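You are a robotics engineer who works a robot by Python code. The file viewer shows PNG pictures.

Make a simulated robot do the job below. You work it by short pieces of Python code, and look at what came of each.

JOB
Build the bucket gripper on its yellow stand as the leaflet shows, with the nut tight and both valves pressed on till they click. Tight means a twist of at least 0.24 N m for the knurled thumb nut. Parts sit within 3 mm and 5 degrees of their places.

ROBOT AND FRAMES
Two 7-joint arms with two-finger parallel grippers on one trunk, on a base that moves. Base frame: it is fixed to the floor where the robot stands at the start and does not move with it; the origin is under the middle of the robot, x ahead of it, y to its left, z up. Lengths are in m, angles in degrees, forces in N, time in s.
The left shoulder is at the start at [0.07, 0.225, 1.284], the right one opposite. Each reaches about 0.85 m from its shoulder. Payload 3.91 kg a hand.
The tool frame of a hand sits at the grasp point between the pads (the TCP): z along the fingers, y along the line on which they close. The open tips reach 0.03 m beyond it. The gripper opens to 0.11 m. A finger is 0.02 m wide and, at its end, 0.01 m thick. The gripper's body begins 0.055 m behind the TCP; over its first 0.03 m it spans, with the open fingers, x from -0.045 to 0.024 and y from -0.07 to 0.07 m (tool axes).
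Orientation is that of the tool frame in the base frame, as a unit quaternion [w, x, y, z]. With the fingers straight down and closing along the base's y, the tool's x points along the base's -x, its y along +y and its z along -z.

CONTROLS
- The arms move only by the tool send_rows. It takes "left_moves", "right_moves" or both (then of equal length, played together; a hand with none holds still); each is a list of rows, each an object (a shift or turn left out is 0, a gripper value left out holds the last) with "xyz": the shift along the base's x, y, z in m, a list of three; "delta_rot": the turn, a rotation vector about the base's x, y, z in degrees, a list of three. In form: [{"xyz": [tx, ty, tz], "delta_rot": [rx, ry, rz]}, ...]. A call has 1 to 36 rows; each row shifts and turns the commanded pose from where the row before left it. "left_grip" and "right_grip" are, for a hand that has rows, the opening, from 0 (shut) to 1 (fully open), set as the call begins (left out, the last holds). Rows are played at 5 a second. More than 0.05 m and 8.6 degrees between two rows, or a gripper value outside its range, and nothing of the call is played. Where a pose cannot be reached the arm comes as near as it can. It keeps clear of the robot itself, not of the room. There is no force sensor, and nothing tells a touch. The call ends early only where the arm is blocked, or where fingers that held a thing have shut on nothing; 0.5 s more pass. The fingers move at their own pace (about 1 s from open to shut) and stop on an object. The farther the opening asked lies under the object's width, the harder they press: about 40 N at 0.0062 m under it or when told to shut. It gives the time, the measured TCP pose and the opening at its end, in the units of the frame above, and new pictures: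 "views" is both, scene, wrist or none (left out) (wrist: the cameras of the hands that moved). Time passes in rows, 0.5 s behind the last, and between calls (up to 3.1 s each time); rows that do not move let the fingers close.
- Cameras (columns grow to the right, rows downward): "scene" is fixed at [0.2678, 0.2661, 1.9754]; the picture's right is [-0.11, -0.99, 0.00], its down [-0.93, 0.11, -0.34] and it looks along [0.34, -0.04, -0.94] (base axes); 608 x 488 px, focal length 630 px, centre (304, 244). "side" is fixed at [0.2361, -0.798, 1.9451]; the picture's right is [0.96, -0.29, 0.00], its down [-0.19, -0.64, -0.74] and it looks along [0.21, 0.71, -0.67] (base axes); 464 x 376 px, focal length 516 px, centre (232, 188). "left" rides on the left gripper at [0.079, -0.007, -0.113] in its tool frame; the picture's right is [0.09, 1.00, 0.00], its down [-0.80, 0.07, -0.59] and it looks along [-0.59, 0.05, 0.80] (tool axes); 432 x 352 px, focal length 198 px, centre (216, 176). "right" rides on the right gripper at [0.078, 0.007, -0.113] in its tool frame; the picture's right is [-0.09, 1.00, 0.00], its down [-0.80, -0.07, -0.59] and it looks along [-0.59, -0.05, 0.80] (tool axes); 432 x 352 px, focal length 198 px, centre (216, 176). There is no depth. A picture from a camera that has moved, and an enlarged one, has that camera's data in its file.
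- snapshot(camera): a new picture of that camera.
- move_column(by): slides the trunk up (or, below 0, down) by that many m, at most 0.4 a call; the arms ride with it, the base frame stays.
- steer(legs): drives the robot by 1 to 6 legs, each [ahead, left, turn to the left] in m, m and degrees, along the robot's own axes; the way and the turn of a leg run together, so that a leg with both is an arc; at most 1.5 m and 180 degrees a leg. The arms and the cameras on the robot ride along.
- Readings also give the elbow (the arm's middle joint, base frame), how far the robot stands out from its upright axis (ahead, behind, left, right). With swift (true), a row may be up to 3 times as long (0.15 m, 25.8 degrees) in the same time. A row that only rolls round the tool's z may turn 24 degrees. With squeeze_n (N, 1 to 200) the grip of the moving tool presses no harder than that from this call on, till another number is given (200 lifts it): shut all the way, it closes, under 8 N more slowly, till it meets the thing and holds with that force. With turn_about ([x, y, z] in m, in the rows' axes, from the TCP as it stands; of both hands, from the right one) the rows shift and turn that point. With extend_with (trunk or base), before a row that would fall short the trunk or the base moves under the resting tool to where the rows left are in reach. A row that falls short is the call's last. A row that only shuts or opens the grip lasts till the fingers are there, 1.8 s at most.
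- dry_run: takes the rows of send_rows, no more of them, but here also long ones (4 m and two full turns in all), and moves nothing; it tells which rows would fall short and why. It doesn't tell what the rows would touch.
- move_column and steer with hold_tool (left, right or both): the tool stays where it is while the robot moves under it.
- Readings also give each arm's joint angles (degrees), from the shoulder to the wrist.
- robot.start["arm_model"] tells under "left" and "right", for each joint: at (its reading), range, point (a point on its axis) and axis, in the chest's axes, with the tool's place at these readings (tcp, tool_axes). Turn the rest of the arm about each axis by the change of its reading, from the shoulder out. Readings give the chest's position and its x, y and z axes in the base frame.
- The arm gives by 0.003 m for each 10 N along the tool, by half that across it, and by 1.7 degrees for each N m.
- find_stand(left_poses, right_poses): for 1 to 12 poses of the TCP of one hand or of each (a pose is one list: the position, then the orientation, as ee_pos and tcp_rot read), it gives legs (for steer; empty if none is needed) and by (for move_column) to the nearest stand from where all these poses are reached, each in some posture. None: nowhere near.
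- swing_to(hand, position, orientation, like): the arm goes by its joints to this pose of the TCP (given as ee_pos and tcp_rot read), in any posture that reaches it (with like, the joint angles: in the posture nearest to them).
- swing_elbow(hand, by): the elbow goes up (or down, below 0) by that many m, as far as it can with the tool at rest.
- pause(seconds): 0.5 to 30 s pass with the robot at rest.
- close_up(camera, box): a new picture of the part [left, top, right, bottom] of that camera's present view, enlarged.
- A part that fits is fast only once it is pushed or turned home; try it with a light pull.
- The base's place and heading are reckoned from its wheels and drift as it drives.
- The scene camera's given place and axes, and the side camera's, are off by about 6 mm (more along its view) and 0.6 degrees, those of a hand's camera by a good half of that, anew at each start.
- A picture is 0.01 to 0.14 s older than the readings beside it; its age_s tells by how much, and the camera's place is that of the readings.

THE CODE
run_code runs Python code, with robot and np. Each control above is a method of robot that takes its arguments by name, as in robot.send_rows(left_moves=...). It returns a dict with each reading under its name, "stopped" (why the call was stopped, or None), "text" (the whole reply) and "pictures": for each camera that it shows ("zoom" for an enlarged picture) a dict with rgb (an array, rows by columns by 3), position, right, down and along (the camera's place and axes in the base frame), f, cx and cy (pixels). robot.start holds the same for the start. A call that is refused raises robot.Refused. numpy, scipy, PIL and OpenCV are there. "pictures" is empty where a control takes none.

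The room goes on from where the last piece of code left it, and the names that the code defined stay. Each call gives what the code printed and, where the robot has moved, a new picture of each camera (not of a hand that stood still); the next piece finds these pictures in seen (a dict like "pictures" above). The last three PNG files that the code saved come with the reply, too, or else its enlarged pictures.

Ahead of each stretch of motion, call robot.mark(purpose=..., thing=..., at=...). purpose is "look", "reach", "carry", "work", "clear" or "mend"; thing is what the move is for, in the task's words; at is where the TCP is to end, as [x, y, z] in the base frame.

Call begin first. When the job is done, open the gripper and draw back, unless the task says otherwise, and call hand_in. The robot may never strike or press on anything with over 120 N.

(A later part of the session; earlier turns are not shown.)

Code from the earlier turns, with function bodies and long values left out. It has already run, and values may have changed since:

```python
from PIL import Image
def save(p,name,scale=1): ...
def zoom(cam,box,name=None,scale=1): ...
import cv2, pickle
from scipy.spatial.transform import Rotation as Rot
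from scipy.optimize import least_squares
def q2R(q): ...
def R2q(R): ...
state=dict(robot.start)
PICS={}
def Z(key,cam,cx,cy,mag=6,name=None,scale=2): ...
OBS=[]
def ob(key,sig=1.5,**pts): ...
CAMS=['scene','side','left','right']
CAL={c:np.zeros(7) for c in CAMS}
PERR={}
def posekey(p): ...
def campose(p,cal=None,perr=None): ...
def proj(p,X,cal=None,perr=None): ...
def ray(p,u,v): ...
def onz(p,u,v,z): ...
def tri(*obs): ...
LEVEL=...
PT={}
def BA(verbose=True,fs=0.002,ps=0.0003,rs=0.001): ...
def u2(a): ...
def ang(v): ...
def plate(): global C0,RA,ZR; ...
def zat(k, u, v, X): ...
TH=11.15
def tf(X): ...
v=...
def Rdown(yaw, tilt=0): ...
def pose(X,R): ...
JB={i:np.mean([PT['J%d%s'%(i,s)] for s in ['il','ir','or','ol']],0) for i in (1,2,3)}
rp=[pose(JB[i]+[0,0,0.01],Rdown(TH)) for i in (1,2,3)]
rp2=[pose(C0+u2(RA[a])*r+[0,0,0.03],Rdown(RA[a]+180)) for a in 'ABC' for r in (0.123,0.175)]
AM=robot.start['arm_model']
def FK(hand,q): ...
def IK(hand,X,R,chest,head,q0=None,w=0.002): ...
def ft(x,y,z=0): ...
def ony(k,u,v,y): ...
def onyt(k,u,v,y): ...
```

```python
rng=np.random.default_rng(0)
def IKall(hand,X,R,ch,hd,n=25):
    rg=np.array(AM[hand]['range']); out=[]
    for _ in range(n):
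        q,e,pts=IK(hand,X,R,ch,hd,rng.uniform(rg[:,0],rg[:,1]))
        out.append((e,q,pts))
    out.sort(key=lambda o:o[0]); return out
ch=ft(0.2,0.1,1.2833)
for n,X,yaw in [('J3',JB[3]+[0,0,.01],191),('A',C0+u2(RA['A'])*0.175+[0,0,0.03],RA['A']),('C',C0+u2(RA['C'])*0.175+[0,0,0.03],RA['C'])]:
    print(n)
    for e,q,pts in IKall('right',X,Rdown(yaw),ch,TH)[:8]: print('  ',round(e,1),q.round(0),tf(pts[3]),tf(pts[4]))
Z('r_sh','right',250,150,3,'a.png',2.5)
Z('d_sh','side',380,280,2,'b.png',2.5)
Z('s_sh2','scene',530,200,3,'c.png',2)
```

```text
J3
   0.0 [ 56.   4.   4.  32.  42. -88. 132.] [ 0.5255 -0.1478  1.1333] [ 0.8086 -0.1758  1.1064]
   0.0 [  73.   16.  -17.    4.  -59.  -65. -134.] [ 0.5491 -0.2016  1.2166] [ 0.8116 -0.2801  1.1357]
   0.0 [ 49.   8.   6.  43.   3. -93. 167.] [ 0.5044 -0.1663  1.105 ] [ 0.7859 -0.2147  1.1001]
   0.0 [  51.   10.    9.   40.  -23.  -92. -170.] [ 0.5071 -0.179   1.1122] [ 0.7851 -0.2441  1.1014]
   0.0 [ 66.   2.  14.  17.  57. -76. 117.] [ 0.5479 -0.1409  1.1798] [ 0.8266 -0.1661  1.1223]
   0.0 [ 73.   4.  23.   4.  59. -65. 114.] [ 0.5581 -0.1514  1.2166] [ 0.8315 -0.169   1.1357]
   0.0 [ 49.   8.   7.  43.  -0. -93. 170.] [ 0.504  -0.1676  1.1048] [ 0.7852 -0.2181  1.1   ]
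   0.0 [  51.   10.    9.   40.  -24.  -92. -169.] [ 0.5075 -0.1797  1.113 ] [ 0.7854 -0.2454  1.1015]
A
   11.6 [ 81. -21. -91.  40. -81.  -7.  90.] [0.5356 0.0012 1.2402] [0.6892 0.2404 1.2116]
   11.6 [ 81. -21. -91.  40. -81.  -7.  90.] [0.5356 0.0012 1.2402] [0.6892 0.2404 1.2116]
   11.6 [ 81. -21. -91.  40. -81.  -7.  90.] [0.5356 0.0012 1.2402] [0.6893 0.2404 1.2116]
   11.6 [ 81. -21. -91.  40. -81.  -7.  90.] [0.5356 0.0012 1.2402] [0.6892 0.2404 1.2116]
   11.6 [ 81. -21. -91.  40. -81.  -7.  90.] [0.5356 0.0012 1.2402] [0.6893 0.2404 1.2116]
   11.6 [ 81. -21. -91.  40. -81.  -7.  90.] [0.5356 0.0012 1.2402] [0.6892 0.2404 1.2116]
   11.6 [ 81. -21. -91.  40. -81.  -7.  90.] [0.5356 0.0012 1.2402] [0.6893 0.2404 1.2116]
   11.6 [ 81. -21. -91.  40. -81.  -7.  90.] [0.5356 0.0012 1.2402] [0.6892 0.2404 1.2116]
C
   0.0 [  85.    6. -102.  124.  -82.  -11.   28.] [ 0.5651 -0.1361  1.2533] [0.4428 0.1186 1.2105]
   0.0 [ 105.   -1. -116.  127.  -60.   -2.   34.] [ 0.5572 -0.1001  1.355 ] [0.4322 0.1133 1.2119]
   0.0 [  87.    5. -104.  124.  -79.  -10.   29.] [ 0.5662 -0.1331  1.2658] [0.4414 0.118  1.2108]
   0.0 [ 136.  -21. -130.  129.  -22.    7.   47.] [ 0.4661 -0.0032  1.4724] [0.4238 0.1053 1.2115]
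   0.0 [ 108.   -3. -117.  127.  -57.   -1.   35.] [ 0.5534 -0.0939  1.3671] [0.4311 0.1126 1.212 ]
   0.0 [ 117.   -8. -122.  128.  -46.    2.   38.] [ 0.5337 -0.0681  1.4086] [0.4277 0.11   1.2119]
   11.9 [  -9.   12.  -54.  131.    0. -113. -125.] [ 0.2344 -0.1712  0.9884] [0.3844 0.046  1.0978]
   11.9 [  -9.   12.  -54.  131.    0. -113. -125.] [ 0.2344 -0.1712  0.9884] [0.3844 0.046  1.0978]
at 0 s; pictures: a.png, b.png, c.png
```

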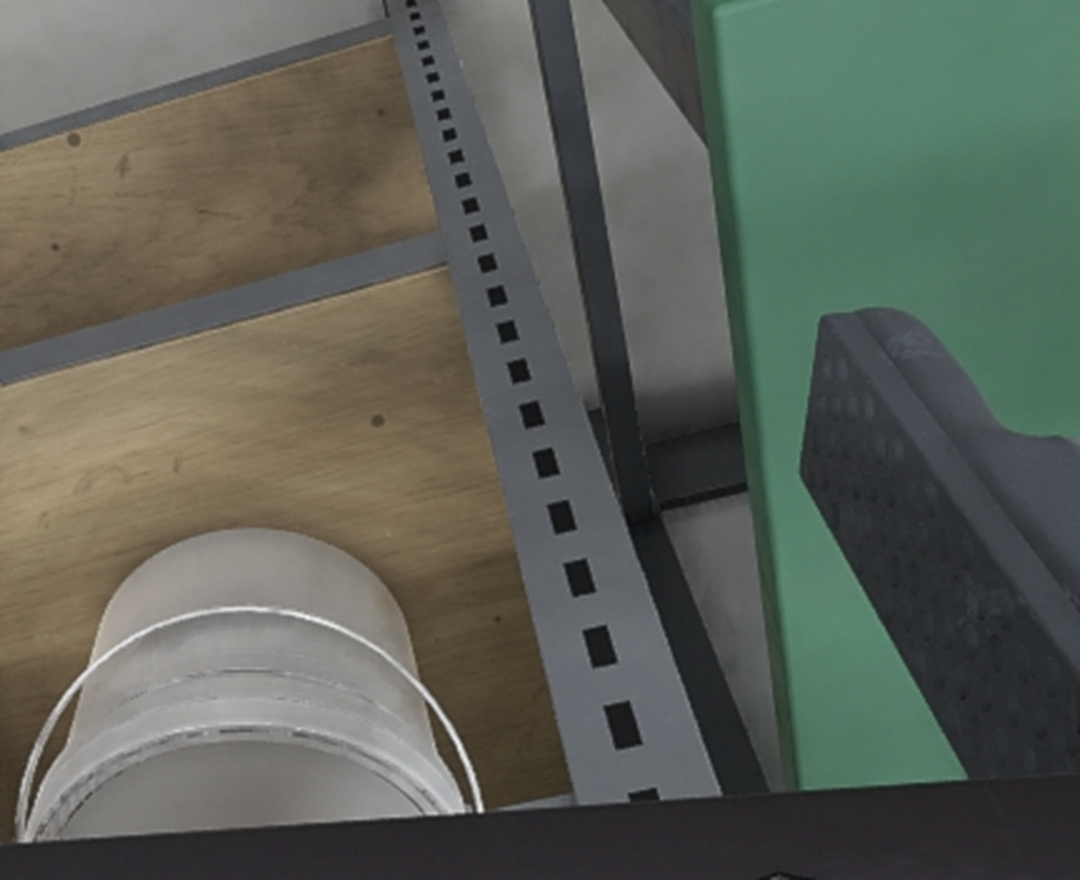

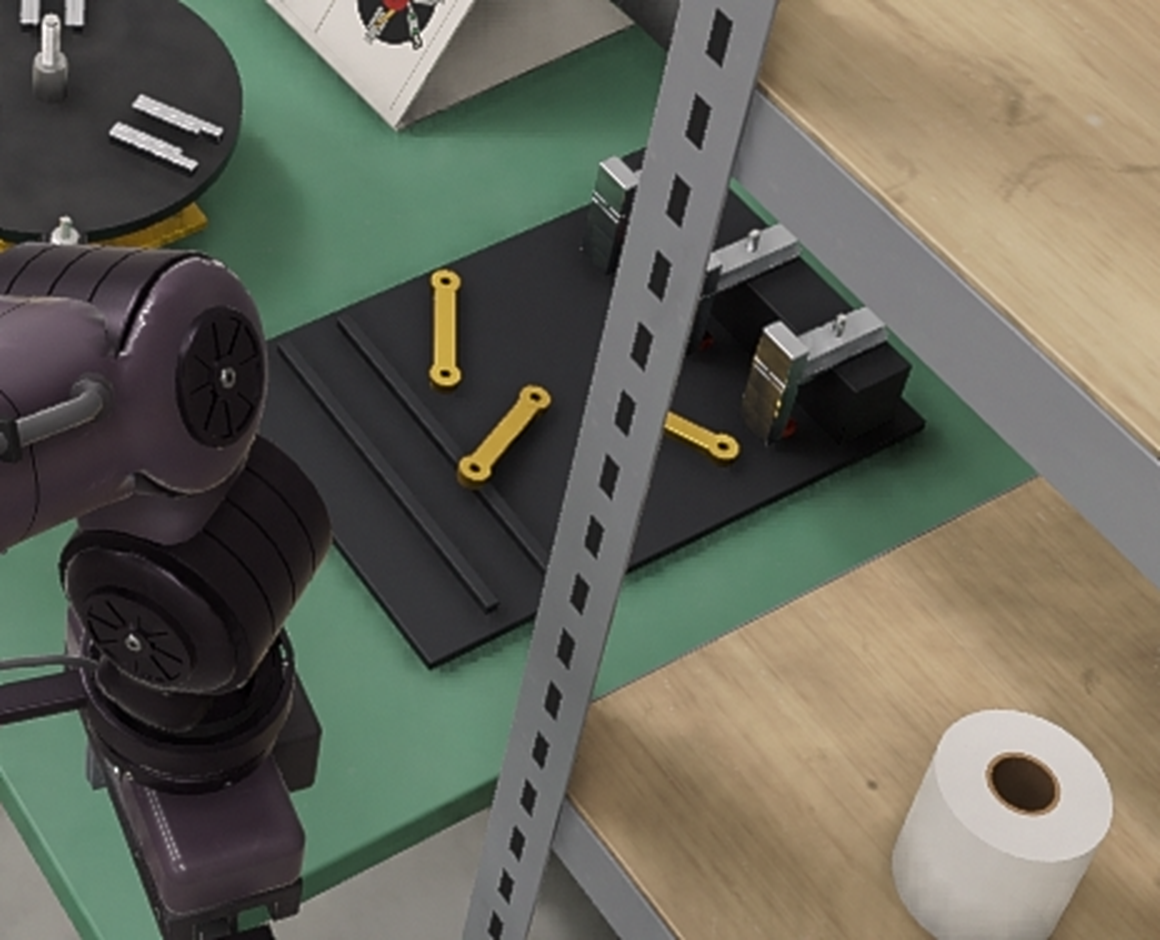

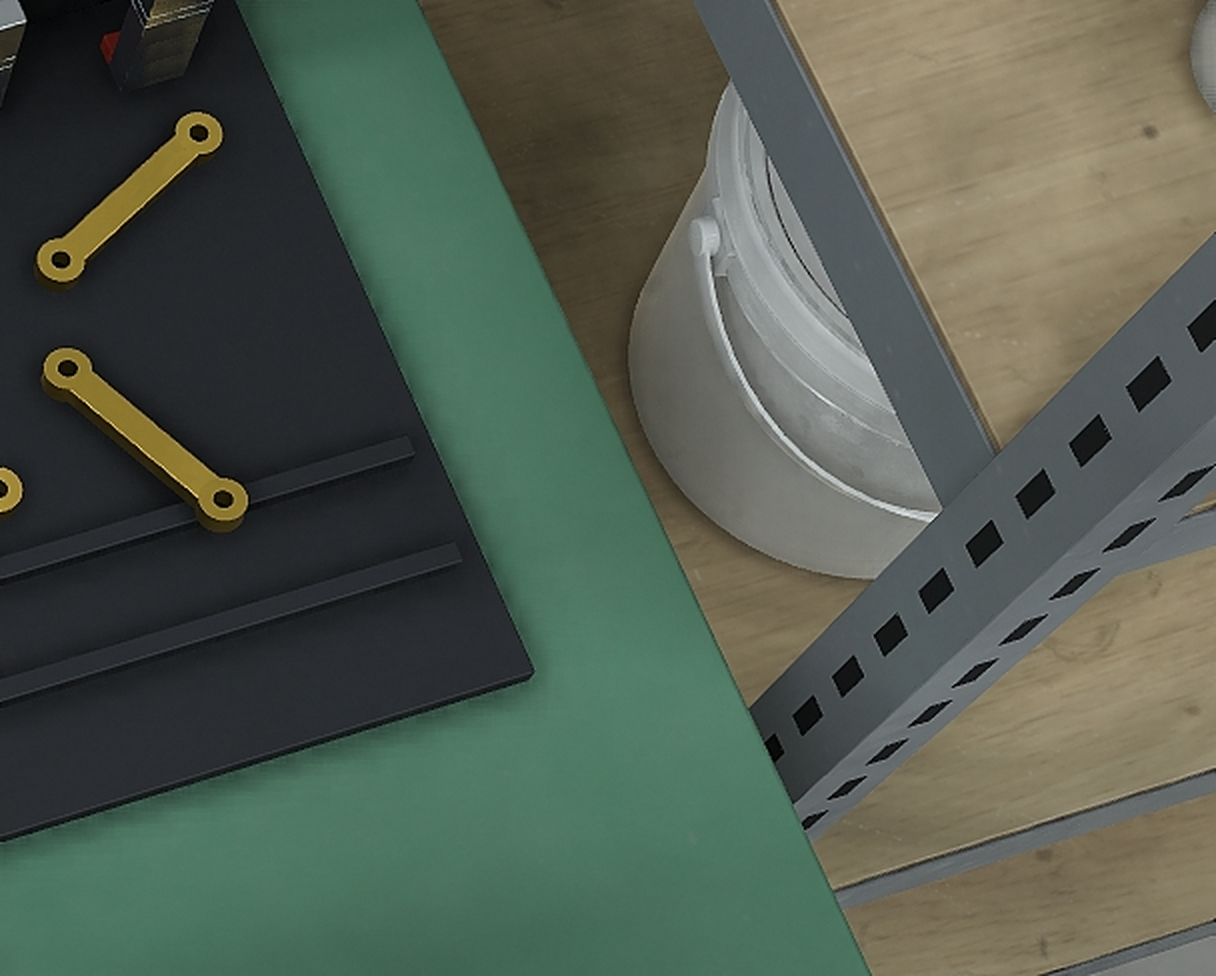

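```python
def plane(k,a,b):
    o,d1=ray(k,*a);_,d2=ray(k,*b); n=np.cross(d1,d2); return n,n@o
n1,c1=plane('s_sh2',(800,810),(1216,400)); n2,c2=plane('r_sh',(440,0),(720,790))
for z in (0.7,1.1): print('post',tf(np.linalg.solve(np.array([n1,n2,[0,0,1]]),[c1,c2,z])))
print('legs',tf(onz('l_top',742,265,0)),tf(onz('l_top',70,345,0)))
def rod(a,t):
    K=np.array([[0,-a[2],a[1]],[a[2],0,-a[0]],[-a[1],a[0],0]]); return np.eye(3)+np.sin(t)*K+(1-np.cos(t))*K@K
AMn={h:dict(p=np.array(m['point']),a=np.array(m['axis'])/np.linalg.norm(m['axis'],axis=1)[:,None],at=np.array(m['at']),rg=np.array(m['range']),tcp=np.array(m['tcp']),T=np.array(m['tool_axes']).T) for h,m in AM.items()}
def FKJ(h,q):
    m=AMn[h]; R=np.eye(3); t=np.zeros(3); P=np.zeros((7,3)); A=np.zeros((7,3))
    for i in range(7):
        P[i]=R@m['p'][i]+t; A[i]=R@m['a'][i]; Ri=rod(m['a'][i],np.radians(q[i]-m['at'][i])); t=t+R@(m['p'][i]-Ri@m['p'][i]); R=R@Ri
    x=R@m['tcp']+t
    return x,R@m['T'],P,np.vstack([np.cross(A,x-P).T,A.T*0.2])
def IK2(h,X,R,ch,hd,q0,it=60):
    Rc=rod([0,0,1],np.radians(hd)); Xl=Rc.T@(np.asarray(X)-ch); Rl=Rc.T@R; rg=AMn[h]['rg']; q=np.clip(np.array(q0,float),rg[:,0]+1,rg[:,1]-1)
    for k in range(it):
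        x,r,P,J=FKJ(h,q); e=np.r_[Xl-x,0.2*Rot.from_matrix(Rl@r.T).as_rotvec()]
        lo=q-rg[:,0]; hi=rg[:,1]-q
        W=np.diag(np.clip(np.minimum(lo,hi)/10,0.05,1))
        Ji=W@J.T@np.linalg.inv(J@W@J.T+1e-5*np.eye(6))
        g=np.exp(-lo/12)-np.exp(-hi/12)
        dq=np.degrees(Ji@e)+(np.eye(7)-np.linalg.pinv(J)@J)@g*(12 if k<it-6 else 0)
        dq*=min(1,15/np.abs(dq).max()); q=np.clip(q+dq,rg[:,0]+0.5,rg[:,1]-0.5)
    x,r,P,J=FKJ(h,q); e=np.r_[Xl-x,0.2*Rot.from_matrix(Rl@r.T).as_rotvec()]
    return q,np.linalg.norm(e)*1000,np.minimum(q-rg[:,0],rg[:,1]-q).min(),P@Rc.T+ch
def at(X,z): return np.array([X[0],X[1],z])
RP=[('J1',at(JB[1],.912),191),('J3',at(JB[3],.912),191),('J3up',at(JB[3],.97),191)]+[(a,at(C0+u2(RA[a])*r,.945),RA[a]%360) for a in 'ABC' for r in (0.173,0.123)]+[('Aup',at(C0+u2(RA['A'])*.173,1.02),71),('K3',at((PT['K3a']+PT['K3b'])/2,.863),127)]
LP=[('blue',at(PT['bhub'],.876),274),('ctr',at(C0,.955),301),('ctrup',at(C0,1.03),301),('cyl',at(PT['port1'],.865),281),('cylp',at(C0+[-.01,-.08,0],.945),244),('cylup',at(C0+[-.01,-.08,0],1.0),244),('nut',at(PT['nut'],.864),200),('v',at(PT['v2'],.87),200)]
def evalstand(xs,ys,hd,dz,v=False):
    ch=ft(xs,ys,1.2833+dz); out=[]
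    for h,L in (('right',RP),('left',LP)):
        for n,X,yaw in L:
            q0=[85,15,-95,70,-70,-5,190-yaw] if h=='right' else [85,15,-95,70,-70,-5,yaw-170]
            q,e,m,P=IK2(h,X,Rdown(yaw),ch,hd,q0); out.append(m-e)
            if v: print(n,q.round(0),round(e,1),round(m,1),tf(P[3]))
    return np.array(out)
evalstand(0.22,0.15,22,0,True)
```

```text
post [ 0.563 -0.377  0.7  ]
post [ 0.5698 -0.3753  1.1   ]
legs [0.4452 0.459  0.    ] [ 0.4438 -0.2963  0.    ]
J1 [  92.   37. -121.   58.  -65.   17.  -55.] 0.0 18.8 [ 0.6034 -0.1776  1.2827]
J3 [  89.   45. -121.   45.  -66.   22.  -75.] 0.0 17.9 [ 0.5841 -0.2144  1.2716]
J3up [  99.   47. -126.   51.  -71.   23.  -74.] 0.0 13.1 [ 0.5769 -0.2245  1.3073]
A [ 100.    1. -120.   79.  -63.   16.  120.] 0.0 21.5 [0.617  0.0084 1.3286]
A [ 102.   10. -120.   93.  -61.   11.  124.] 0.0 22.6 [ 0.622  -0.0355  1.3386]
B [ 105.   56. -124.  109.  -67.    1. -148.] 0.0 16.9 [ 0.5478 -0.2595  1.3203]
B [ 104.   50. -123.  114.  -66.   -0. -138.] 0.0 17.7 [ 0.566  -0.2366  1.3248]
C [ 104.   13. -121.  142.  -62.  -12.   43.] 0.0 1.9 [ 0.6216 -0.0538  1.3453]
C [ 104.   22. -122.  137.  -62.   -9.   30.] 0.0 7.1 [ 0.6188 -0.0994  1.345 ]
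Aup [ 113.    2. -121.   85.  -62.   25.  124.] 0.0 22.3 [0.6014 0.0032 1.391 ]
K3 [  84.   54. -114.   62.  -62.   10.   -3.] 0.0 22.0 [ 0.5577 -0.2494  1.255 ]
blue [  90.   40. -119.  106.  -62.   -8.   46.] 0.0 21.7 [0.4438 0.6068 1.2743]
ctr [ 103.  -11. -115.   89.  -63.   13.  109.] 0.0 12.3 [0.5374 0.3649 1.34  ]
ctrup [ 117.  -10. -113.   94.  -60.   24.  114.] 0.0 13.3 [0.5151 0.3659 1.4096]
cyl [  83.   53. -117.  121.  -63.  -20.   53.] 0.0 20.5 [0.3885 0.6446 1.2523]
cylp [  94.  -22. -109.   77.  -71.    8.   52.] 0.3 0.5 [0.5323 0.3043 1.298 ]
cylup [ 108.  -22. -109.   83.  -66.   20.   59.] 0.0 0.5 [0.5209 0.3022 1.3634]
nut [  86.   23. -118.   60.  -62.   11.  -52.] 0.0 22.1 [0.5005 0.5356 1.2551]
v [  82.   52. -119.  130.  -65.  -26.  -19.] 0.0 14.4 [0.3904 0.6427 1.2459]
at 0 s; pictures: none, as the robot has not moved
```

```python
import time,itertools
t0=time.time(); res=[]
for xs,ys,hd in itertools.product((0.18,0.20,0.22),(0.08,0.12,0.15),(11,16,22)):
    o=evalstand(xs,ys,hd,0); res.append((o.min(),xs,ys,hd,o.round(0)))
res.sort(key=lambda r:-r[0])
for r in res[:10]: print(r)
print(time.time()-t0)
evalstand(*res[0][1:4],0,True)
```

```text
(np.float64(10.605612219042984), 0.22, 0.08, 22, array([19., 18., 14., 11., 20., 19., 20., 13., 17., 11., 22., 21., 24., 25., 21., 12., 12., 22., 16.]))
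(np.float64(9.724090851789878), 0.22, 0.12, 16, array([19., 18., 14., 10., 19., 20., 21., 10., 15., 10., 22., 20., 24., 25., 20., 11., 12., 22., 11.]))
(np.float64(9.119871601793907), 0.2, 0.08, 22, array([19., 18., 14.,  9., 19., 20., 21., 14., 19., 10., 22., 21., 23., 24., 21., 11., 12., 22., 19.]))
(np.float64(8.07574445030826), 0.2, 0.12, 16, array([19., 13., 14.,  8., 18., 21., 21., 12., 18.,  9., 22., 21., 23., 24., 20., 11., 12., 22., 14.]))
(np.float64(7.750238340044962), 0.22, 0.15, 11, array([19.,  8., 12.,  8., 18., 22., 22.,  8., 14.,  9., 22., 20., 24., 25., 16., 11., 12., 22.,  8.]))
(np.float64(6.968399351542315), 0.18, 0.08, 22, array([19., 19., 14.,  7., 19., 20., 21., 16., 22.,  8., 22., 22., 22., 23., 21., 11., 11., 22., 20.]))
(np.float64(5.947954243456337), 0.2, 0.15, 16, array([19.,  6., 10., 14., 22., 20., 21.,  7., 14., 15., 22., 21., 18., 19., 20.,  6.,  6., 22., 14.]))
(np.float64(5.341167192256747), 0.22, 0.15, 16, array([19., 18., 14., 16., 22., 20., 20.,  5., 11., 16., 22., 21., 19., 20., 19.,  6.,  7., 22., 11.]))
(np.float64(5.088488375614906), 0.22, 0.12, 22, array([19., 18., 14., 19., 22., 18., 19.,  6., 11., 19., 22., 21., 17., 18., 20.,  5.,  6., 22., 15.]))
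(np.float64(4.559697803277812), 0.2, 0.12, 22, array([19., 18., 14., 18., 22., 19., 19.,  8., 13., 18., 22., 22., 16., 17., 21.,  5.,  5., 22., 18.]))
9.333486318588257
J1 [  92.   30. -121.   58.  -65.   17.  -47.] 0.0 19.2 [ 0.6168 -0.2097  1.284 ]
J3 [  91.   43. -121.   54.  -66.   18.  -64.] 0.0 18.3 [ 0.5909 -0.273   1.2789]
J3up [ 101.   44. -125.   59.  -70.   21.  -63.] 0.0 14.3 [ 0.5843 -0.2812  1.3155]
A [  97.  -12. -119.   62.  -66.   20.  118.] 0.0 10.6 [0.5952 0.0057 1.3094]
A [ 100.   -3. -119.   79.  -63.   15.  124.] 0.0 20.0 [ 0.6115 -0.0403  1.3273]
B [ 104.   43. -123.  107.  -65.    3. -137.] 0.0 19.3 [ 0.5855 -0.2752  1.3304]
B [ 104.   36. -123.  110.  -64.    3. -128.] 0.0 20.5 [ 0.6003 -0.2432  1.3357]
C [ 105.    0. -117.  131.  -60.   -5.   47.] 0.0 12.8 [ 0.6116 -0.0584  1.3522]
C [ 105.    7. -119.  127.  -60.   -3.   36.] 0.0 17.2 [ 0.6173 -0.0935  1.3552]
Aup [ 110.  -12. -121.   68.  -64.   30.  123.] 0.0 11.3 [0.5844 0.     1.3721]
K3 [  85.   49. -115.   67.  -62.    8.    6.] 0.0 22.0 [ 0.5735 -0.2991  1.2574]
blue [  89.   51. -117.  104.  -63.   -7.   34.] 0.0 21.0 [0.3995 0.5698 1.2714]
ctr [ 105.    1. -118.  100.  -60.   11.  107.] 0.0 23.8 [0.5319 0.3554 1.3542]
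ctrup [ 119.    2. -117.  104.  -58.   22.  111.] 0.0 24.9 [0.5068 0.3561 1.4208]
cyl [  81.   66. -113.  118.  -63.  -18.   38.] 0.0 20.6 [0.326  0.6009 1.2542]
cylp [ 101.  -11. -114.   93.  -63.   10.   56.] 0.0 11.7 [0.5386 0.2919 1.3323]
cylup [ 112.  -11. -113.   97.  -61.   19.   60.] 0.0 12.4 [0.5242 0.2926 1.387 ]
nut [  85.   27. -119.   53.  -62.   14.  -61.] 0.0 21.9 [0.4884 0.4837 1.251 ]
v [  77.   69. -113.  128.  -64.  -24.  -38.] 0.0 16.1 [0.3081 0.605  1.2495]
at 0 s; pictures: none, as the robot has not moved
```

```python
ST=(0.21,0.115,19.0)
chS=ft(ST[0],ST[1],1.2833); RS=rod([0,0,1],np.radians(ST[2])); ch0=np.array([0.0033,0,1.2833])
print('stand',chS)
def back(X,R): return RS.T@(X-chS)+ch0,RS.T@R
SW={}
for h,X,R,q0 in (('right',ft(0.64,-0.04,1.08),Rdown(191.15),[85,15,-95,70,-70,-5,0]),('left',ft(0.52,0.46,1.09),Rdown(294,33),[85,15,-95,70,-70,-5,60])):
    Xb,Rb=back(X,R); q,e,m,P=IK2(h,Xb,Rb,ch0,0,q0); print(h,Xb,q.round(0),e,m,'elbow after',tf(RS@(P[3]-ch0)+chS))
    SW[h]=(Xb,Rb,q)
    for s in np.linspace(0,1,9):
        x,r,P,_=FKJ(h,AMn[h]['at']*(1-s)+q*s); print('   ',tf(x+ch0),r[:,2],tf(P[3]+ch0))
```

```text
stand [0.1838 0.1534 1.2833]
right [ 0.4081 -0.2123  1.08  ] [ 132.   47. -129.  122.  -71.   21.  -14.] 2.584706008709771e-13 12.893645765515501 elbow after [ 0.5007 -0.2835  1.4196]
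    [ 0.3486 -0.4363  1.1028] [ 0.0063  0.     -1.    ] [ 0.0681 -0.4855  1.4427]
    [ 0.3142 -0.476   1.1014] [ 0.071   0.1036 -0.9921] [ 0.0023 -0.5037  1.4149]
    [ 0.3006 -0.4675  1.0785] [ 0.117   0.2594 -0.9587] [-0.0334 -0.5176  1.365 ]
    [ 0.3124 -0.4215  1.0558] [ 0.1239  0.4196 -0.8992] [-0.0326 -0.5279  1.3115]
    [ 0.3356 -0.3547  1.0475] [ 0.076   0.5323 -0.8431] [ 0.0004 -0.5336  1.2736]
    [ 0.3525 -0.2885  1.0517] [-0.0084  0.555  -0.8318] [ 0.0527 -0.5328  1.2651]
    [ 0.3571 -0.2453  1.0581] [-0.0772  0.4661 -0.8814] [ 0.1059 -0.5235  1.2911]
    [ 0.3568 -0.2427  1.0634] [-0.0776  0.2706 -0.9596] [ 0.1422 -0.5035  1.3469]
    [ 0.3593 -0.2872  1.08  ] [ 0.  0. -1.] [ 0.1483 -0.4721  1.4196]
left [0.3575 0.2994 1.09  ] [ 71.  95. -65. 123. -74.  32.  39.] 1.763456169687866e-13 9.690772553079356 elbow after [0.1972 0.6437 1.2948]
    [0.4015 0.2454 1.1492] [ 0.0048 -0.0006 -1.    ] [0.1872 0.4455 1.4511]
    [0.4024 0.2646 1.1483] [ 0.0289 -0.0665 -0.9974] [0.1651 0.4616 1.4352]
    [0.402  0.2768 1.1433] [ 0.0523 -0.1416 -0.9886] [0.1481 0.4753 1.4153]
    [0.4015 0.2819 1.1354] [ 0.0726 -0.2215 -0.9725] [0.1368 0.4865 1.3928]
    [0.4016 0.28   1.1256] [ 0.0869 -0.3018 -0.9494] [0.1315 0.495  1.3692]
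    [0.4026 0.2719 1.1153] [ 0.0927 -0.3779 -0.9212] [0.1322 0.5008 1.3462]
    [0.4044 0.2589 1.1056] [ 0.088  -0.4457 -0.8908] [0.1382 0.504  1.3252]
    [0.4065 0.2425 1.0971] [ 0.0726 -0.5016 -0.8621] [0.149  0.5048 1.3077]
    [0.4087 0.2246 1.09  ] [ 0.0475 -0.5426 -0.8387] [0.1633 0.5034 1.2948]
at 0 s; pictures: none, as the robot has not moved
```

```python
for X,R in ((ft(0.58,0.48,1.02),Rdown(285,28)),(ft(0.62,0.49,1.02),Rdown(280,28)),(ft(0.55,0.46,1.05),Rdown(274,0)),(ft(0.58,0.47,1.04),Rdown(285,25))):
    h='left'; Xb,Rb=back(X,R); q,e,m,P=IK2(h,Xb,Rb,ch0,0,[85,15,-95,70,-70,-5,60]); print(h,Xb,q.round(0),round(e,2),m,'elbow after',tf(RS@(P[3]-ch0)+chS))
    cam=X+R@[0.079,-0.007,-0.113]
    for T in (C0,C0+u2(RA['B'])*.12,C0+u2(RA['C'])*.12):
        d=R.T@(T-cam); print('   view',np.degrees(np.arctan2(-d[0],d[2])).round(0),np.degrees(np.arctan2(d[1],np.hypot(d[0],d[2]))).round(0))
```

```text
left [0.4197 0.311  1.02  ] [ 103.   78. -110.  105.  -71.   27.   26.] 0.0 12.829366099381815 elbow after [0.2849 0.6448 1.2961]
   view 43.0 1.0
   view 47.0 5.0
   view 43.0 -12.0
left [0.4607 0.3155 1.02  ] [ 110.   67. -120.   94.  -69.   33.   19.] 0.0 15.336395505030055 elbow after [0.3341 0.632  1.3191]
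   view 44.0 -0.0
   view 47.0 6.0
   view 44.0 -13.0
left [0.3872 0.2953 1.05  ] [ 131.   65. -131.  123.  -79.   11.   38.] 0.0 5.325443685778865 elbow after [0.321  0.6265 1.3643]
   view 60.0 12.0
   view 64.0 17.0
   view 60.0 -2.0
left [0.4183 0.3011 1.04  ] [ 111.   77. -114.  108.  -73.   26.   30.] 0.0 10.973582519404218 elbow after [0.2885 0.6436 1.3077]
   view 43.0 1.0
   view 47.0 6.0
   view 43.0 -12.0
at 0 s; pictures: none, as the robot has not moved
```

```python
CMD={h:(np.array(state[h+'_ee_pos']),q2R(state[h+'_tcp_rot'])) for h in ('left','right')}
def meas(h): return np.array(state[h+'_ee_pos']),q2R(state[h+'_tcp_rot'])
def upd(r,h=None):
    state.update({k:v for k,v in r.items() if k!='pictures'})
    if r['stopped']: print('STOPPED',r['stopped']); print(r['text'])
    for hh in ([h] if h else ['left','right']):
        X,R=meas(hh)
        print(hh,'t',state['t'],X,'err mm',((X-CMD[hh][0])*1000).round(1),'deg',np.degrees(Rot.from_matrix(R@CMD[hh][1].T).as_rotvec()).round(2),'open',state[hh+'_opening'],'q',np.round(state[hh+'_joint angles']).tolist(),'elbow',tf(state[hh+'_elbow']).round(2),'chest',state['chest position'])
    return r
def mark(p,t,X): robot.mark(purpose=p,thing=t,at=[round(float(x),4) for x in X])
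def swing(h,X,R,q):
    r=robot.swing_to(hand=h,position=[float(x) for x in X],orientation=[float(x) for x in R2q(R)],like=[float(x) for x in q]); CMD[h]=(np.array(X),R); return upd(r,h)
Xb,Rb,q=SW['right']
mark('reach','first jaw',Xb)
r=swing('right',Xb,Rb,q); print(r['text'])
```

```text
right t 6.2 [ 0.4083 -0.2117  1.0793] err mm [ 0.2  0.6 -0.7] deg [ 0.11 -0.01 -0.3 ] open 0.1099 q [130.0, 49.0, -125.0, 122.0, -74.0, 19.0, -14.0] elbow [ 0.15 -0.48  1.41] chest [0.0025, 0.0018, 1.2841]
t: 6.2
left_ee_pos: [0.3503, 0.3184, 1.147]
left_tcp_rot: [0.0, 0.0, 1.0, 0.0]
left_opening: 0.1099
left_joint angles: [-3.1, 123.2, 16.8, 130.9, -75.2, 32.5, 141.2]
left_elbow: [0.1023, 0.4746, 1.4535]
right_ee_pos: [0.4083, -0.2117, 1.0793]
right_tcp_rot: [-0.001, 0.997, -0.071, 0.0]
right_opening: 0.1099
right_joint angles: [129.9, 49.0, -125.0, 122.3, -73.9, 19.3, -13.7]
right_elbow: [0.2359, -0.4409, 1.4064]
trunk travel left (down, up): [-0.779, 0.161]
robot x, y, heading: [-0.002, 0.0021, -0.0]
stands out: [0.511, 0.265, 0.554, 0.516]
chest position: [0.0025, 0.0018, 1.2841]
chest axes: [[1.0, 0.0, -0.0031], [0.0, 1.0, -0.0004], [0.0031, 0.0004, 1.0]]
at 6 s; pictures: scene, right, side
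```

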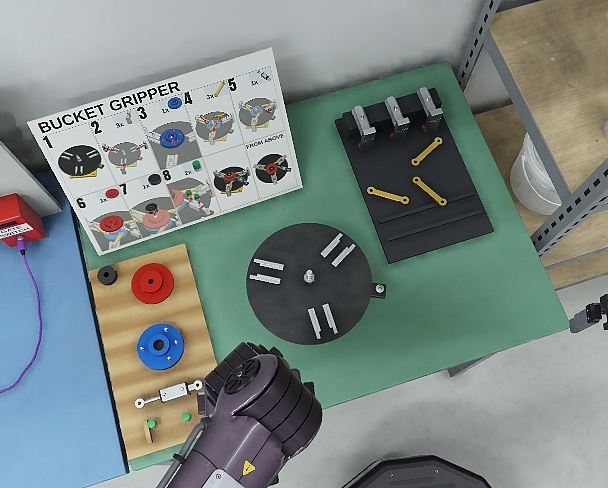

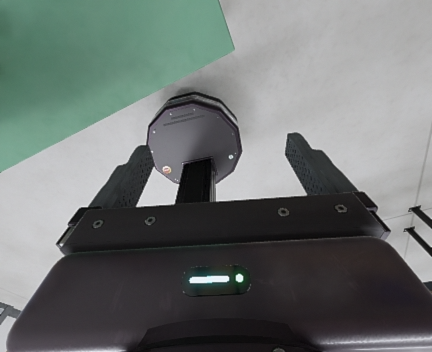

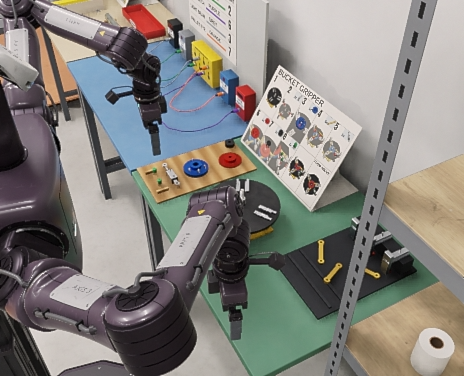

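```python
ST=(0.205,0.125,19.0); chS=ft(ST[0],ST[1],1.2833)
Xb,Rb=back(ft(0.62,0.50,1.05),Rdown(280,37)); q,e,m,P=IK2('left',Xb,Rb,ch0,0,[85,15,-95,70,-70,-5,60]); print(Xb,q.round(0),m)
for s in np.linspace(0,1,7):
    x,r,P,_=FKJ('left',AMn['left']['at']*(1-s)+q*s); print('   ',tf(x+ch0),r[:,2],tf(P[3]+ch0))
zmin=min(FKJ('left',AMn['left']['at']*(1-s)+q*s)[0][2] for s in np.linspace(0,1,21))+ch0[2]; print(zmin)
th=np.radians(19); V=np.array([[np.sin(th),-(1-np.cos(th))],[1-np.cos(th),np.sin(th)]])/th
leg=np.linalg.solve(V,chS[:2]-[0.002,0.001]); print(leg)
if zmin>1.025:
    mark('reach','blue crank disc',Xb)
    r=swing('left',Xb,Rb,q)
    mark('reach','first jaw',ft(0.635,-0.03,1.08))
    r=robot.steer(legs=[[float(leg[0]),float(leg[1]),19.0]]); print(r['text']); upd(r)
```

```text
[0.4656 0.3148 1.05  ] [ 113.   67. -123.   90.  -69.   45.   17.] 15.105211210726353
    [0.4015 0.2454 1.1492] [ 0.0048 -0.0006 -1.    ] [0.1872 0.4455 1.4511]
    [0.4164 0.2808 1.1428] [ 0.0583 -0.2329 -0.9708] [0.151  0.4805 1.4033]
    [0.4301 0.2856 1.1183] [ 0.0988 -0.4581 -0.8834] [0.1451 0.4995 1.3467]
    [0.4472 0.2624 1.0889] [ 0.0854 -0.6262 -0.775 ] [0.1682 0.5023 1.2996]
    [0.4662 0.2273 1.0646] [ 0.0181 -0.7091 -0.7049] [0.2101 0.4915 1.2771]
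    [0.4876 0.2051 1.0495] [-0.061  -0.6976 -0.7139] [0.2555 0.4715 1.2863]
    [0.5177 0.2188 1.05  ] [-0.0941 -0.5944 -0.7986] [0.2878 0.4475 1.3258]
1.0471080532160542
[0.2001 0.1308]
left t 11.2 [0.4641 0.3148 1.0493] err mm [-1.5 -0.  -0.7] deg [-0.05 -0.03  0.2 ] open 0.1099 q [110.0, 69.0, -118.0, 91.0, -71.0, 43.0, 16.0] elbow [0.28 0.45 1.32] chest [0.005, 0.0013, 1.2825]
t: 13.7
left_ee_pos: [0.5137, 0.6108, 1.0487]
left_tcp_rot: [0.244, 0.609, 0.727, -0.204]
left_opening: 0.1099
left_joint angles: [110.5, 68.8, -118.1, 90.6, -71.1, 43.1, 16.2]
left_elbow: [0.1912, 0.6965, 1.3181]
right_ee_pos: [0.6287, 0.0943, 1.0807]
right_tcp_rot: [0.001, 0.996, 0.093, -0.001]
right_opening: 0.1099
right_joint angles: [130.1, 49.2, -124.9, 122.7, -74.0, 19.4, -13.5]
right_elbow: [0.5413, -0.1783, 1.4076]
trunk travel left (down, up): [-0.778, 0.162]
robot x, y, heading: [0.1747, 0.162, 18.8]
stands out: [0.542, 0.265, 0.568, 0.516]
chest position: [0.1796, 0.1642, 1.2837]
chest axes: [[0.9458, 0.3246, -0.0041], [-0.3246, 0.9459, -0.001], [0.0035, 0.0023, 1.0]]
left t 13.7 [0.5137 0.6108 1.0487] err mm [ 48.1 296.   -1.3] deg [-0.08 -0.03 19.11] open 0.1099 q [110.0, 69.0, -118.0, 91.0, -71.0, 43.0, 16.0] elbow [0.32 0.65 1.32] chest [0.1796, 0.1642, 1.2837]
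right t 13.7 [0.6287 0.0943 1.0807] err mm [220.6 306.6   0.7] deg [-0.11  0.12 18.52] open 0.1099 q [130.0, 49.0, -125.0, 123.0, -74.0, 19.0, -14.0] elbow [ 0.5  -0.28  1.41] chest [0.1796, 0.1642, 1.2837]
at 14 s; pictures: scene, right, left, side
```

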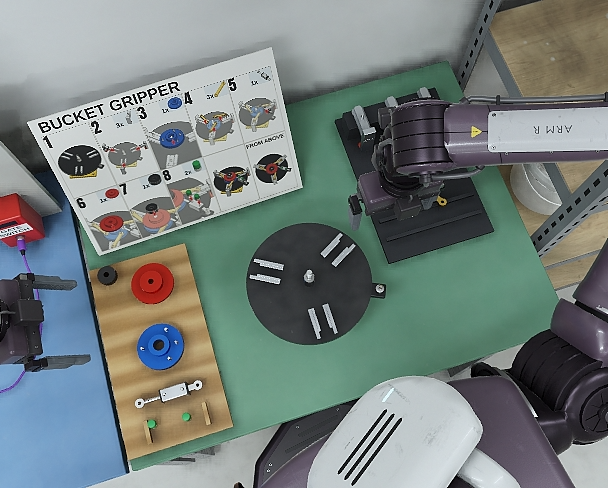

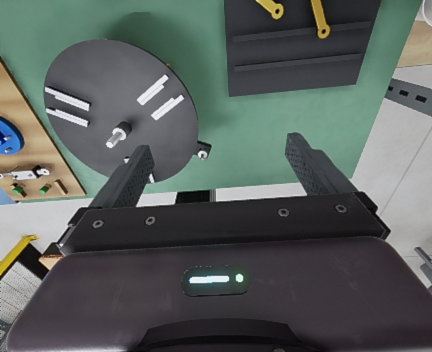

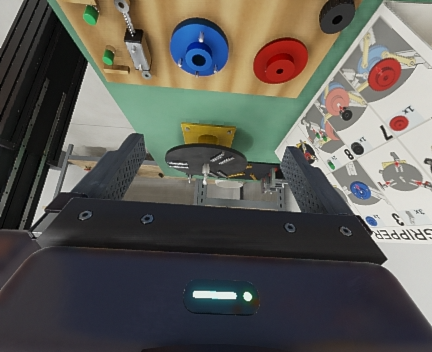

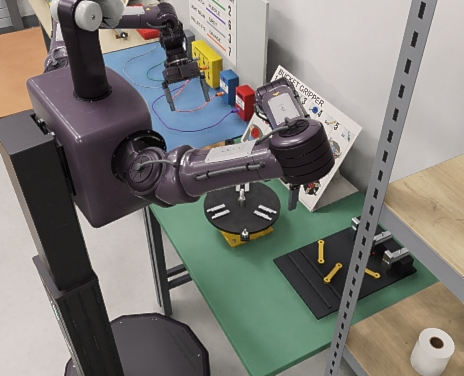

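```python
SZ={'scene':(608,488,629.7),'side':(464,376,516.5),'left':(432,352,197.5),'right':(432,352,197.5)}
def M(key,cam,box,mag=6):
    W,H,f=SZ[cam]; x0,y0,x1,y1=[int(round(b)) for b in box]; x0=max(x0,0);y0=max(y0,0);x1=min(x1,W);y1=min(y1,H)
    w,h=W/mag,H/mag
    nx=int(np.ceil((x1-x0-2)/(w-3))); ny=int(np.ceil((y1-y0-2)/(h-3)))
    cw,chh=int((x1-x0)*mag),int((y1-y0)*mag); acc=np.zeros((chh,cw,3),np.float32); wt=np.zeros((chh,cw),np.float32)
    F=f*mag; CX=(W/2-x0)*mag; CY=(H/2-y0)*mag
    ww=np.outer(np.minimum(np.arange(H)+1,H-np.arange(H)),np.minimum(np.arange(W)+1,W-np.arange(W))).astype(np.float32)
    for cx in (np.linspace(x0+w/2,x1-w/2,nx) if nx>1 else [(x0+x1)/2]):
        for cy in (np.linspace(y0+h/2,y1-h/2,ny) if ny>1 else [(y0+y1)/2]):
            p=Z('_t',cam,float(cx),float(cy),mag); s=F/p['f']
            A=np.array([[s,0,CX-0.5+s*(0.5-p['cx'])],[0,s,CY-0.5+s*(0.5-p['cy'])]])
            w_=cv2.warpAffine(ww,A,(cw,chh)); acc+=cv2.warpAffine(p['rgb'].astype(np.float32),A,(cw,chh),flags=cv2.INTER_CUBIC,borderMode=cv2.BORDER_REPLICATE)*w_[...,None]; wt+=w_
    q=dict(p); q.update(rgb=np.clip(acc/np.maximum(wt,1e-6)[...,None],0,255).astype(np.uint8),f=F,cx=CX,cy=CY,scale=1)
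    if cam in('left','right'): q['cmd']=CMD[cam]; q['meas']=meas(cam)
    PICS[key]=q; return q
def fullpx(cam,X):
    p=dict(robot.snapshot(camera=cam)['pictures'][cam]); p['cam']=cam; p['scale']=1; return proj(p,np.atleast_2d(X))
def MX(key,cam,X,pad=12,mag=6):
    uv=fullpx(cam,X); return M(key,cam,np.r_[uv.min(0)-pad,uv.max(0)+pad],mag)
def show(key,name='a.png',box=None,lines=(),pts=(),size=1200,out=None,gamma=1.0):
    p=PICS[key]; im=p['rgb']
    if gamma!=1: im=(255*(im/255.)**gamma).astype(np.uint8)
    x0,y0,x1,y1=[int(b) for b in (box if box is not None else (0,0,im.shape[1],im.shape[0]))]
    x0=max(x0,0);y0=max(y0,0);x1=min(x1,im.shape[1]);y1=min(y1,im.shape[0])
    s=min(size/(x1-x0),size*0.82/(y1-y0))
    q=dict(p); q.update(rgb=im[y0:y1,x0:x1],cx=p['cx']-x0,cy=p['cy']-y0,scale=s); PICS[out or key+'_']=q
    A=np.array([[s,0,s*0.5-0.5],[0,s,s*0.5-0.5]])
    D=cv2.warpAffine(np.ascontiguousarray(q['rgb']),A,(int((x1-x0)*s),int((y1-y0)*s)),flags=cv2.INTER_CUBIC)
    cols=[(255,0,0),(0,255,255),(255,0,255),(0,255,0)]
    for j,G in enumerate(lines):
        for L in G:
            uv=proj(q,L)-0.5; cv2.polylines(D,[np.round(uv*16).astype(np.int32)],False,cols[j%4],1,cv2.LINE_AA,4)
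    for X in pts:
        u,v=np.round(proj(q,X)-0.5).astype(int); cv2.drawMarker(D,(int(u),int(v)),(255,0,0),cv2.MARKER_CROSS,9,1)
    Image.fromarray(D).save(name)
def boxof(key,X,pad=40):
    uv=proj(key,np.atleast_2d(X)); return np.r_[uv.min(0)-pad,uv.max(0)+pad]
CMD={h:meas(h) for h in CMD}
t0=time.time()
M('r1','right',[0,0,350,205]); M('l1','left',[70,0,365,200]); print(time.time()-t0)
show('r1','a.png',[230,400,1330,1100],pts=PT.values())
show('l1','b.png',[0,0,1150,600],pts=PT.values(),out='l1a')
show('l1','c.png',[540,720,1320,1180],pts=PT.values(),out='l1b')
```

```text
12.738579034805298
at 14 s; pictures: a.png, b.png, c.png
```

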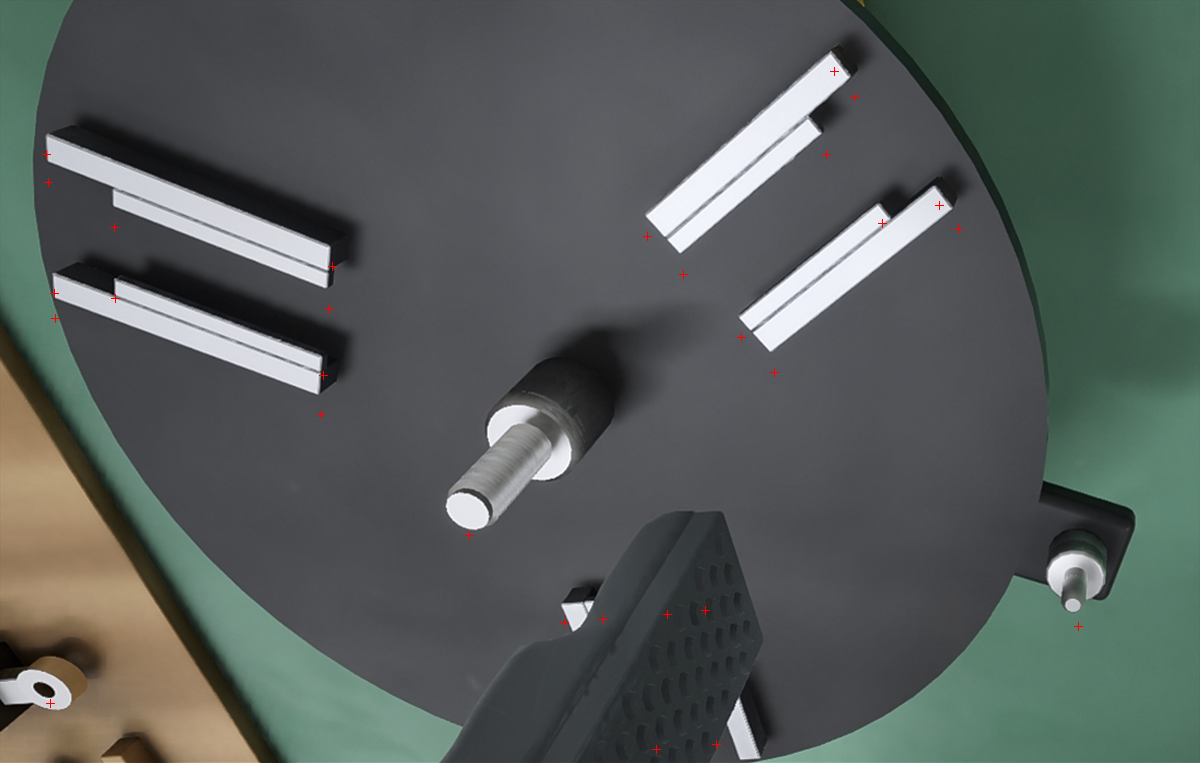

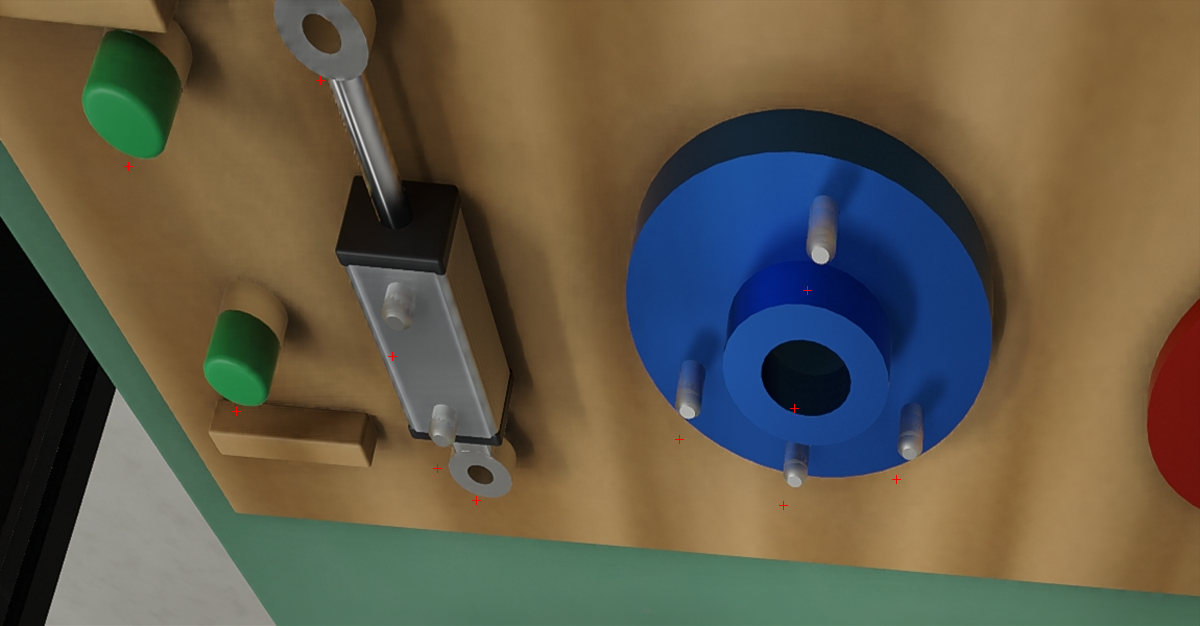

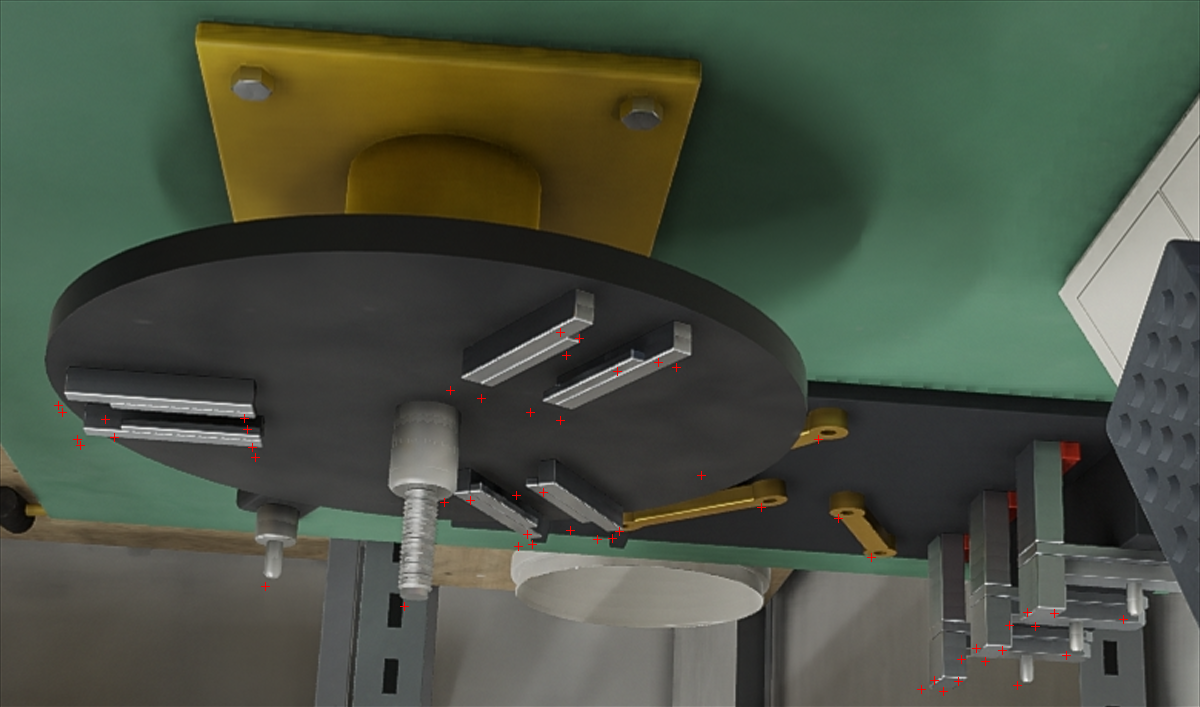

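```python
def campose(p,cal=None,perr=None):
    cal=(cal or CAL)[p['cam']]
    if '_R' not in p:
        R=np.array([p['right'],p['down'],p['along']]).T
        U,_,Vt=np.linalg.svd(R); p['_R']=U@Vt; p['_k']=posekey(p)
    R=p['_R']
    e=(perr if perr is not None else PERR).get(p['_k'],np.zeros(6))
    return p['position']+R@cal[:3]+e[:3],rv(e[3:])@R@rv(cal[3:6]),p['f']*(1+cal[6])
def rv(v):
    t=np.linalg.norm(v); return np.eye(3) if t<1e-14 else rod(np.asarray(v)/t,t)
LOOSE={posekey(PICS['l_c'])}
def BA(verbose=True,fs=0.0005,ps=0.0007,rs=0.002):
    names=sorted({o[1] for o in OBS}); idx={n:i for i,n in enumerate(names)}
    X0=[]
    for n in names:
        oo=[(o[0],o[2],o[3]) for o in OBS if o[1]==n]
        if n in PT: X0.append(PT[n])
        elif len({posekey(PICS[o[0]]) for o in oo})>1: X0.append(tri(*oo))
        else: X0.append(onz(*oo[0],0.85))
    X0=np.array(X0)
    keys=sorted({o[0] for o in OBS})
    pk=sorted({posekey(PICS[k]) for k in keys if PICS[k]['cam'] in('left','right')})
    G={k:([idx[o[1]] for o in OBS if o[0]==k],np.array([[o[2],o[3]] for o in OBS if o[0]==k]),np.array([o[4] for o in OBS if o[0]==k])) for k in keys}
    pri=np.array([[.008,.008,.012,.01,.01,.012,fs]]*2+[[.003,.003,.004,.005,.005,.005,fs]]*2)
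    pp=np.array([[.008,.008,ps,rs,rs,.01] if k in LOOSE else [ps]*3+[rs]*3 for k in pk])
    n0=28+6*len(pk)
    def un(x): return {c:x[7*i:7*i+7] for i,c in enumerate(CAMS)},{k:x[28+6*i:34+6*i] for i,k in enumerate(pk)},x[n0:].reshape(-1,3)
    def res(x):
        cal,pe,X=un(x); r=[]
        for k in keys:
            ii,uv,s=G[k]; e=((proj(k,X[ii],cal,pe)-uv)/s[:,None]).ravel(); r.append(e/(1+(e/3)**2)**0.25)
        r.append(x[:28]/pri.ravel()); r.append((x[28:n0].reshape(-1,6)/pp).ravel())
        for g in LEVEL.values():
            ii=[idx[n] for n in g if n in idx]
            if ii: z=X[ii,2]; r.append((z-z.mean())/0.0001)
        r.append((X-X0).ravel()/1.0)
        return np.concatenate(r)
    def jac(x):
        r0=res(x); J=np.zeros((len(r0),len(x)))
        for i in range(len(x)):
            y=x.copy(); y[i]+=1e-7; J[:,i]=(res(y)-r0)/1e-7
        return J
    x0=np.concatenate([CAL[c] for c in CAMS]+[PERR.get(k,np.zeros(6)) for k in pk]+[X0.ravel()])
    s=least_squares(res,x0,jac,x_scale=0.001,method='lm',xtol=1e-7,ftol=1e-6)
    cal,pe,X=un(s.x); CAL.update(cal); PERR.update(pe); PT.update({n:X[idx[n]] for n in names})
    C=np.linalg.inv(s.jac.T@s.jac); sd=np.sqrt(np.diag(C))
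    BA.sd={n:sd[n0:].reshape(-1,3)[idx[n]] for n in names}
    if verbose:
        print('cost',s.cost,'n',2*len(OBS),'stud',PT['stud'],BA.sd['stud'])
        for i,c in enumerate(CAMS): print(c,(CAL[c][:3]*1000).round(1),np.degrees(CAL[c][3:6]).round(2),round(CAL[c][6],4),'sd',(sd[7*i:7*i+3]*1000).round(1),np.degrees(sd[7*i+3:7*i+6]).round(2))
        for k in pk: print('  pose',[kk for kk in keys if posekey(PICS[kk])==k],(pe[k][:3]*1000).round(1),np.degrees(pe[k][3:]).round(2))
        for k in keys:
            ii,uv,sg=G[k]; e=proj(k,X[ii])-uv
            bad=[(names[i],ee.round(0).tolist()) for i,ee,s_ in zip(ii,e,sg) if np.linalg.norm(ee)>2.5*s_]
            if bad: print(k,'rms %.1f'%np.sqrt((e**2).mean()),bad)
ob('r1_',1.2,ARoo=(46,134),ARoi=(47,161),ARlo=(113,207),ARli=(328,288),ARio=(330,245),ALoi=(53,273),ALoo=(53,299),ALlo=(114,278),ALli=(322,355),ALio=(320,394),
 BLoo=(832,51),BLoi=(851,76),BLlo=(822,132),BLli=(680,253),BLio=(645,215),BRoi=(934,184),BRoo=(953,207),BRlo=(879,203),BRli=(738,317),BRio=(770,352),stud=(468,510),anchor=(1073,605),eyeB=(44,689),CRio=(562,604))
ob('l1a',1.2,eyeR=(321,33),eyeB=(480,474),bp0=(820,255),bp3=(687,412),bp2=(794,481),bp1=(909,454),bhub=(806,377)); ob('l1a',2.5,port1=(396,323),port2=(441,440),v1=(124,121),v2=(236,378))
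ob('l1b',2,K1a=(828,432),K2a=(768,497),K3a=(848,512),stud=(414,597),anchor=(272,577),ALio=(462,377),ALli=(492,386),ARli=(542,401),ARio=(572,409),ARoo=(691,353),ALoi=(594,323),CRoo=(66,393),CRio=(256,406),J1p=(1134,617),J2p=(1076,650),J3p=(1027,682))
PERR.clear(); BA(); plate()
show('r1','a.png',[1400,0,2100,480],pts=PT.values(),out='r1b')
show('r1','b.png',[0,650,420,1230],pts=PT.values(),out='r1c')
show('l1','c.png',[1050,0,1770,560],pts=PT.values(),out='l1c')
```

```text
cost 35.81097422525563 n 398 stud [0.5743 0.2288 0.9604] [0.0021 0.0018 0.0023]
scene [-4.1 -2.2 -8.1] [-0.46 -0.17 -0.03] -0.0 sd [2.9 2.6 5. ] [0.1  0.12 0.14]
side [-0.1  0.9 -4.2] [0.02 0.03 0.17] -0.0 sd [3.8 3.  7.4] [0.07 0.12 0.11]
left [ 0.1 -1.9  3.5] [ 0.17  0.03 -0.06] -0.0 sd [2.2 2.2 2.3] [0.11 0.14 0.13]
right [-1.4  1.  -2. ] [0.09 0.29 0.15] 0.0 sd [2.2 2.1 2.4] [0.16 0.15 0.16]
  pose ['l_b', 'l_c'] [0.9 2.5 0.1] [ 0.02  0.03 -0.04]
  pose ['l1a', 'l1b'] [ 0.  -0.1 -0.2] [-0.01  0.03 -0.01]
  pose ['r1_'] [-0.   0.1  0.1] [-0.05 -0.02  0.01]
C0 [0.5742 0.2288 0.9116] {'A': np.float64(71.10804522475965), 'B': np.float64(-48.89169326834355), 'C': np.float64(-168.88930188362505)} stud [ 0.0001 -0.      0.0488]
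at 14 s; pictures: a.png, b.png, c.png
```

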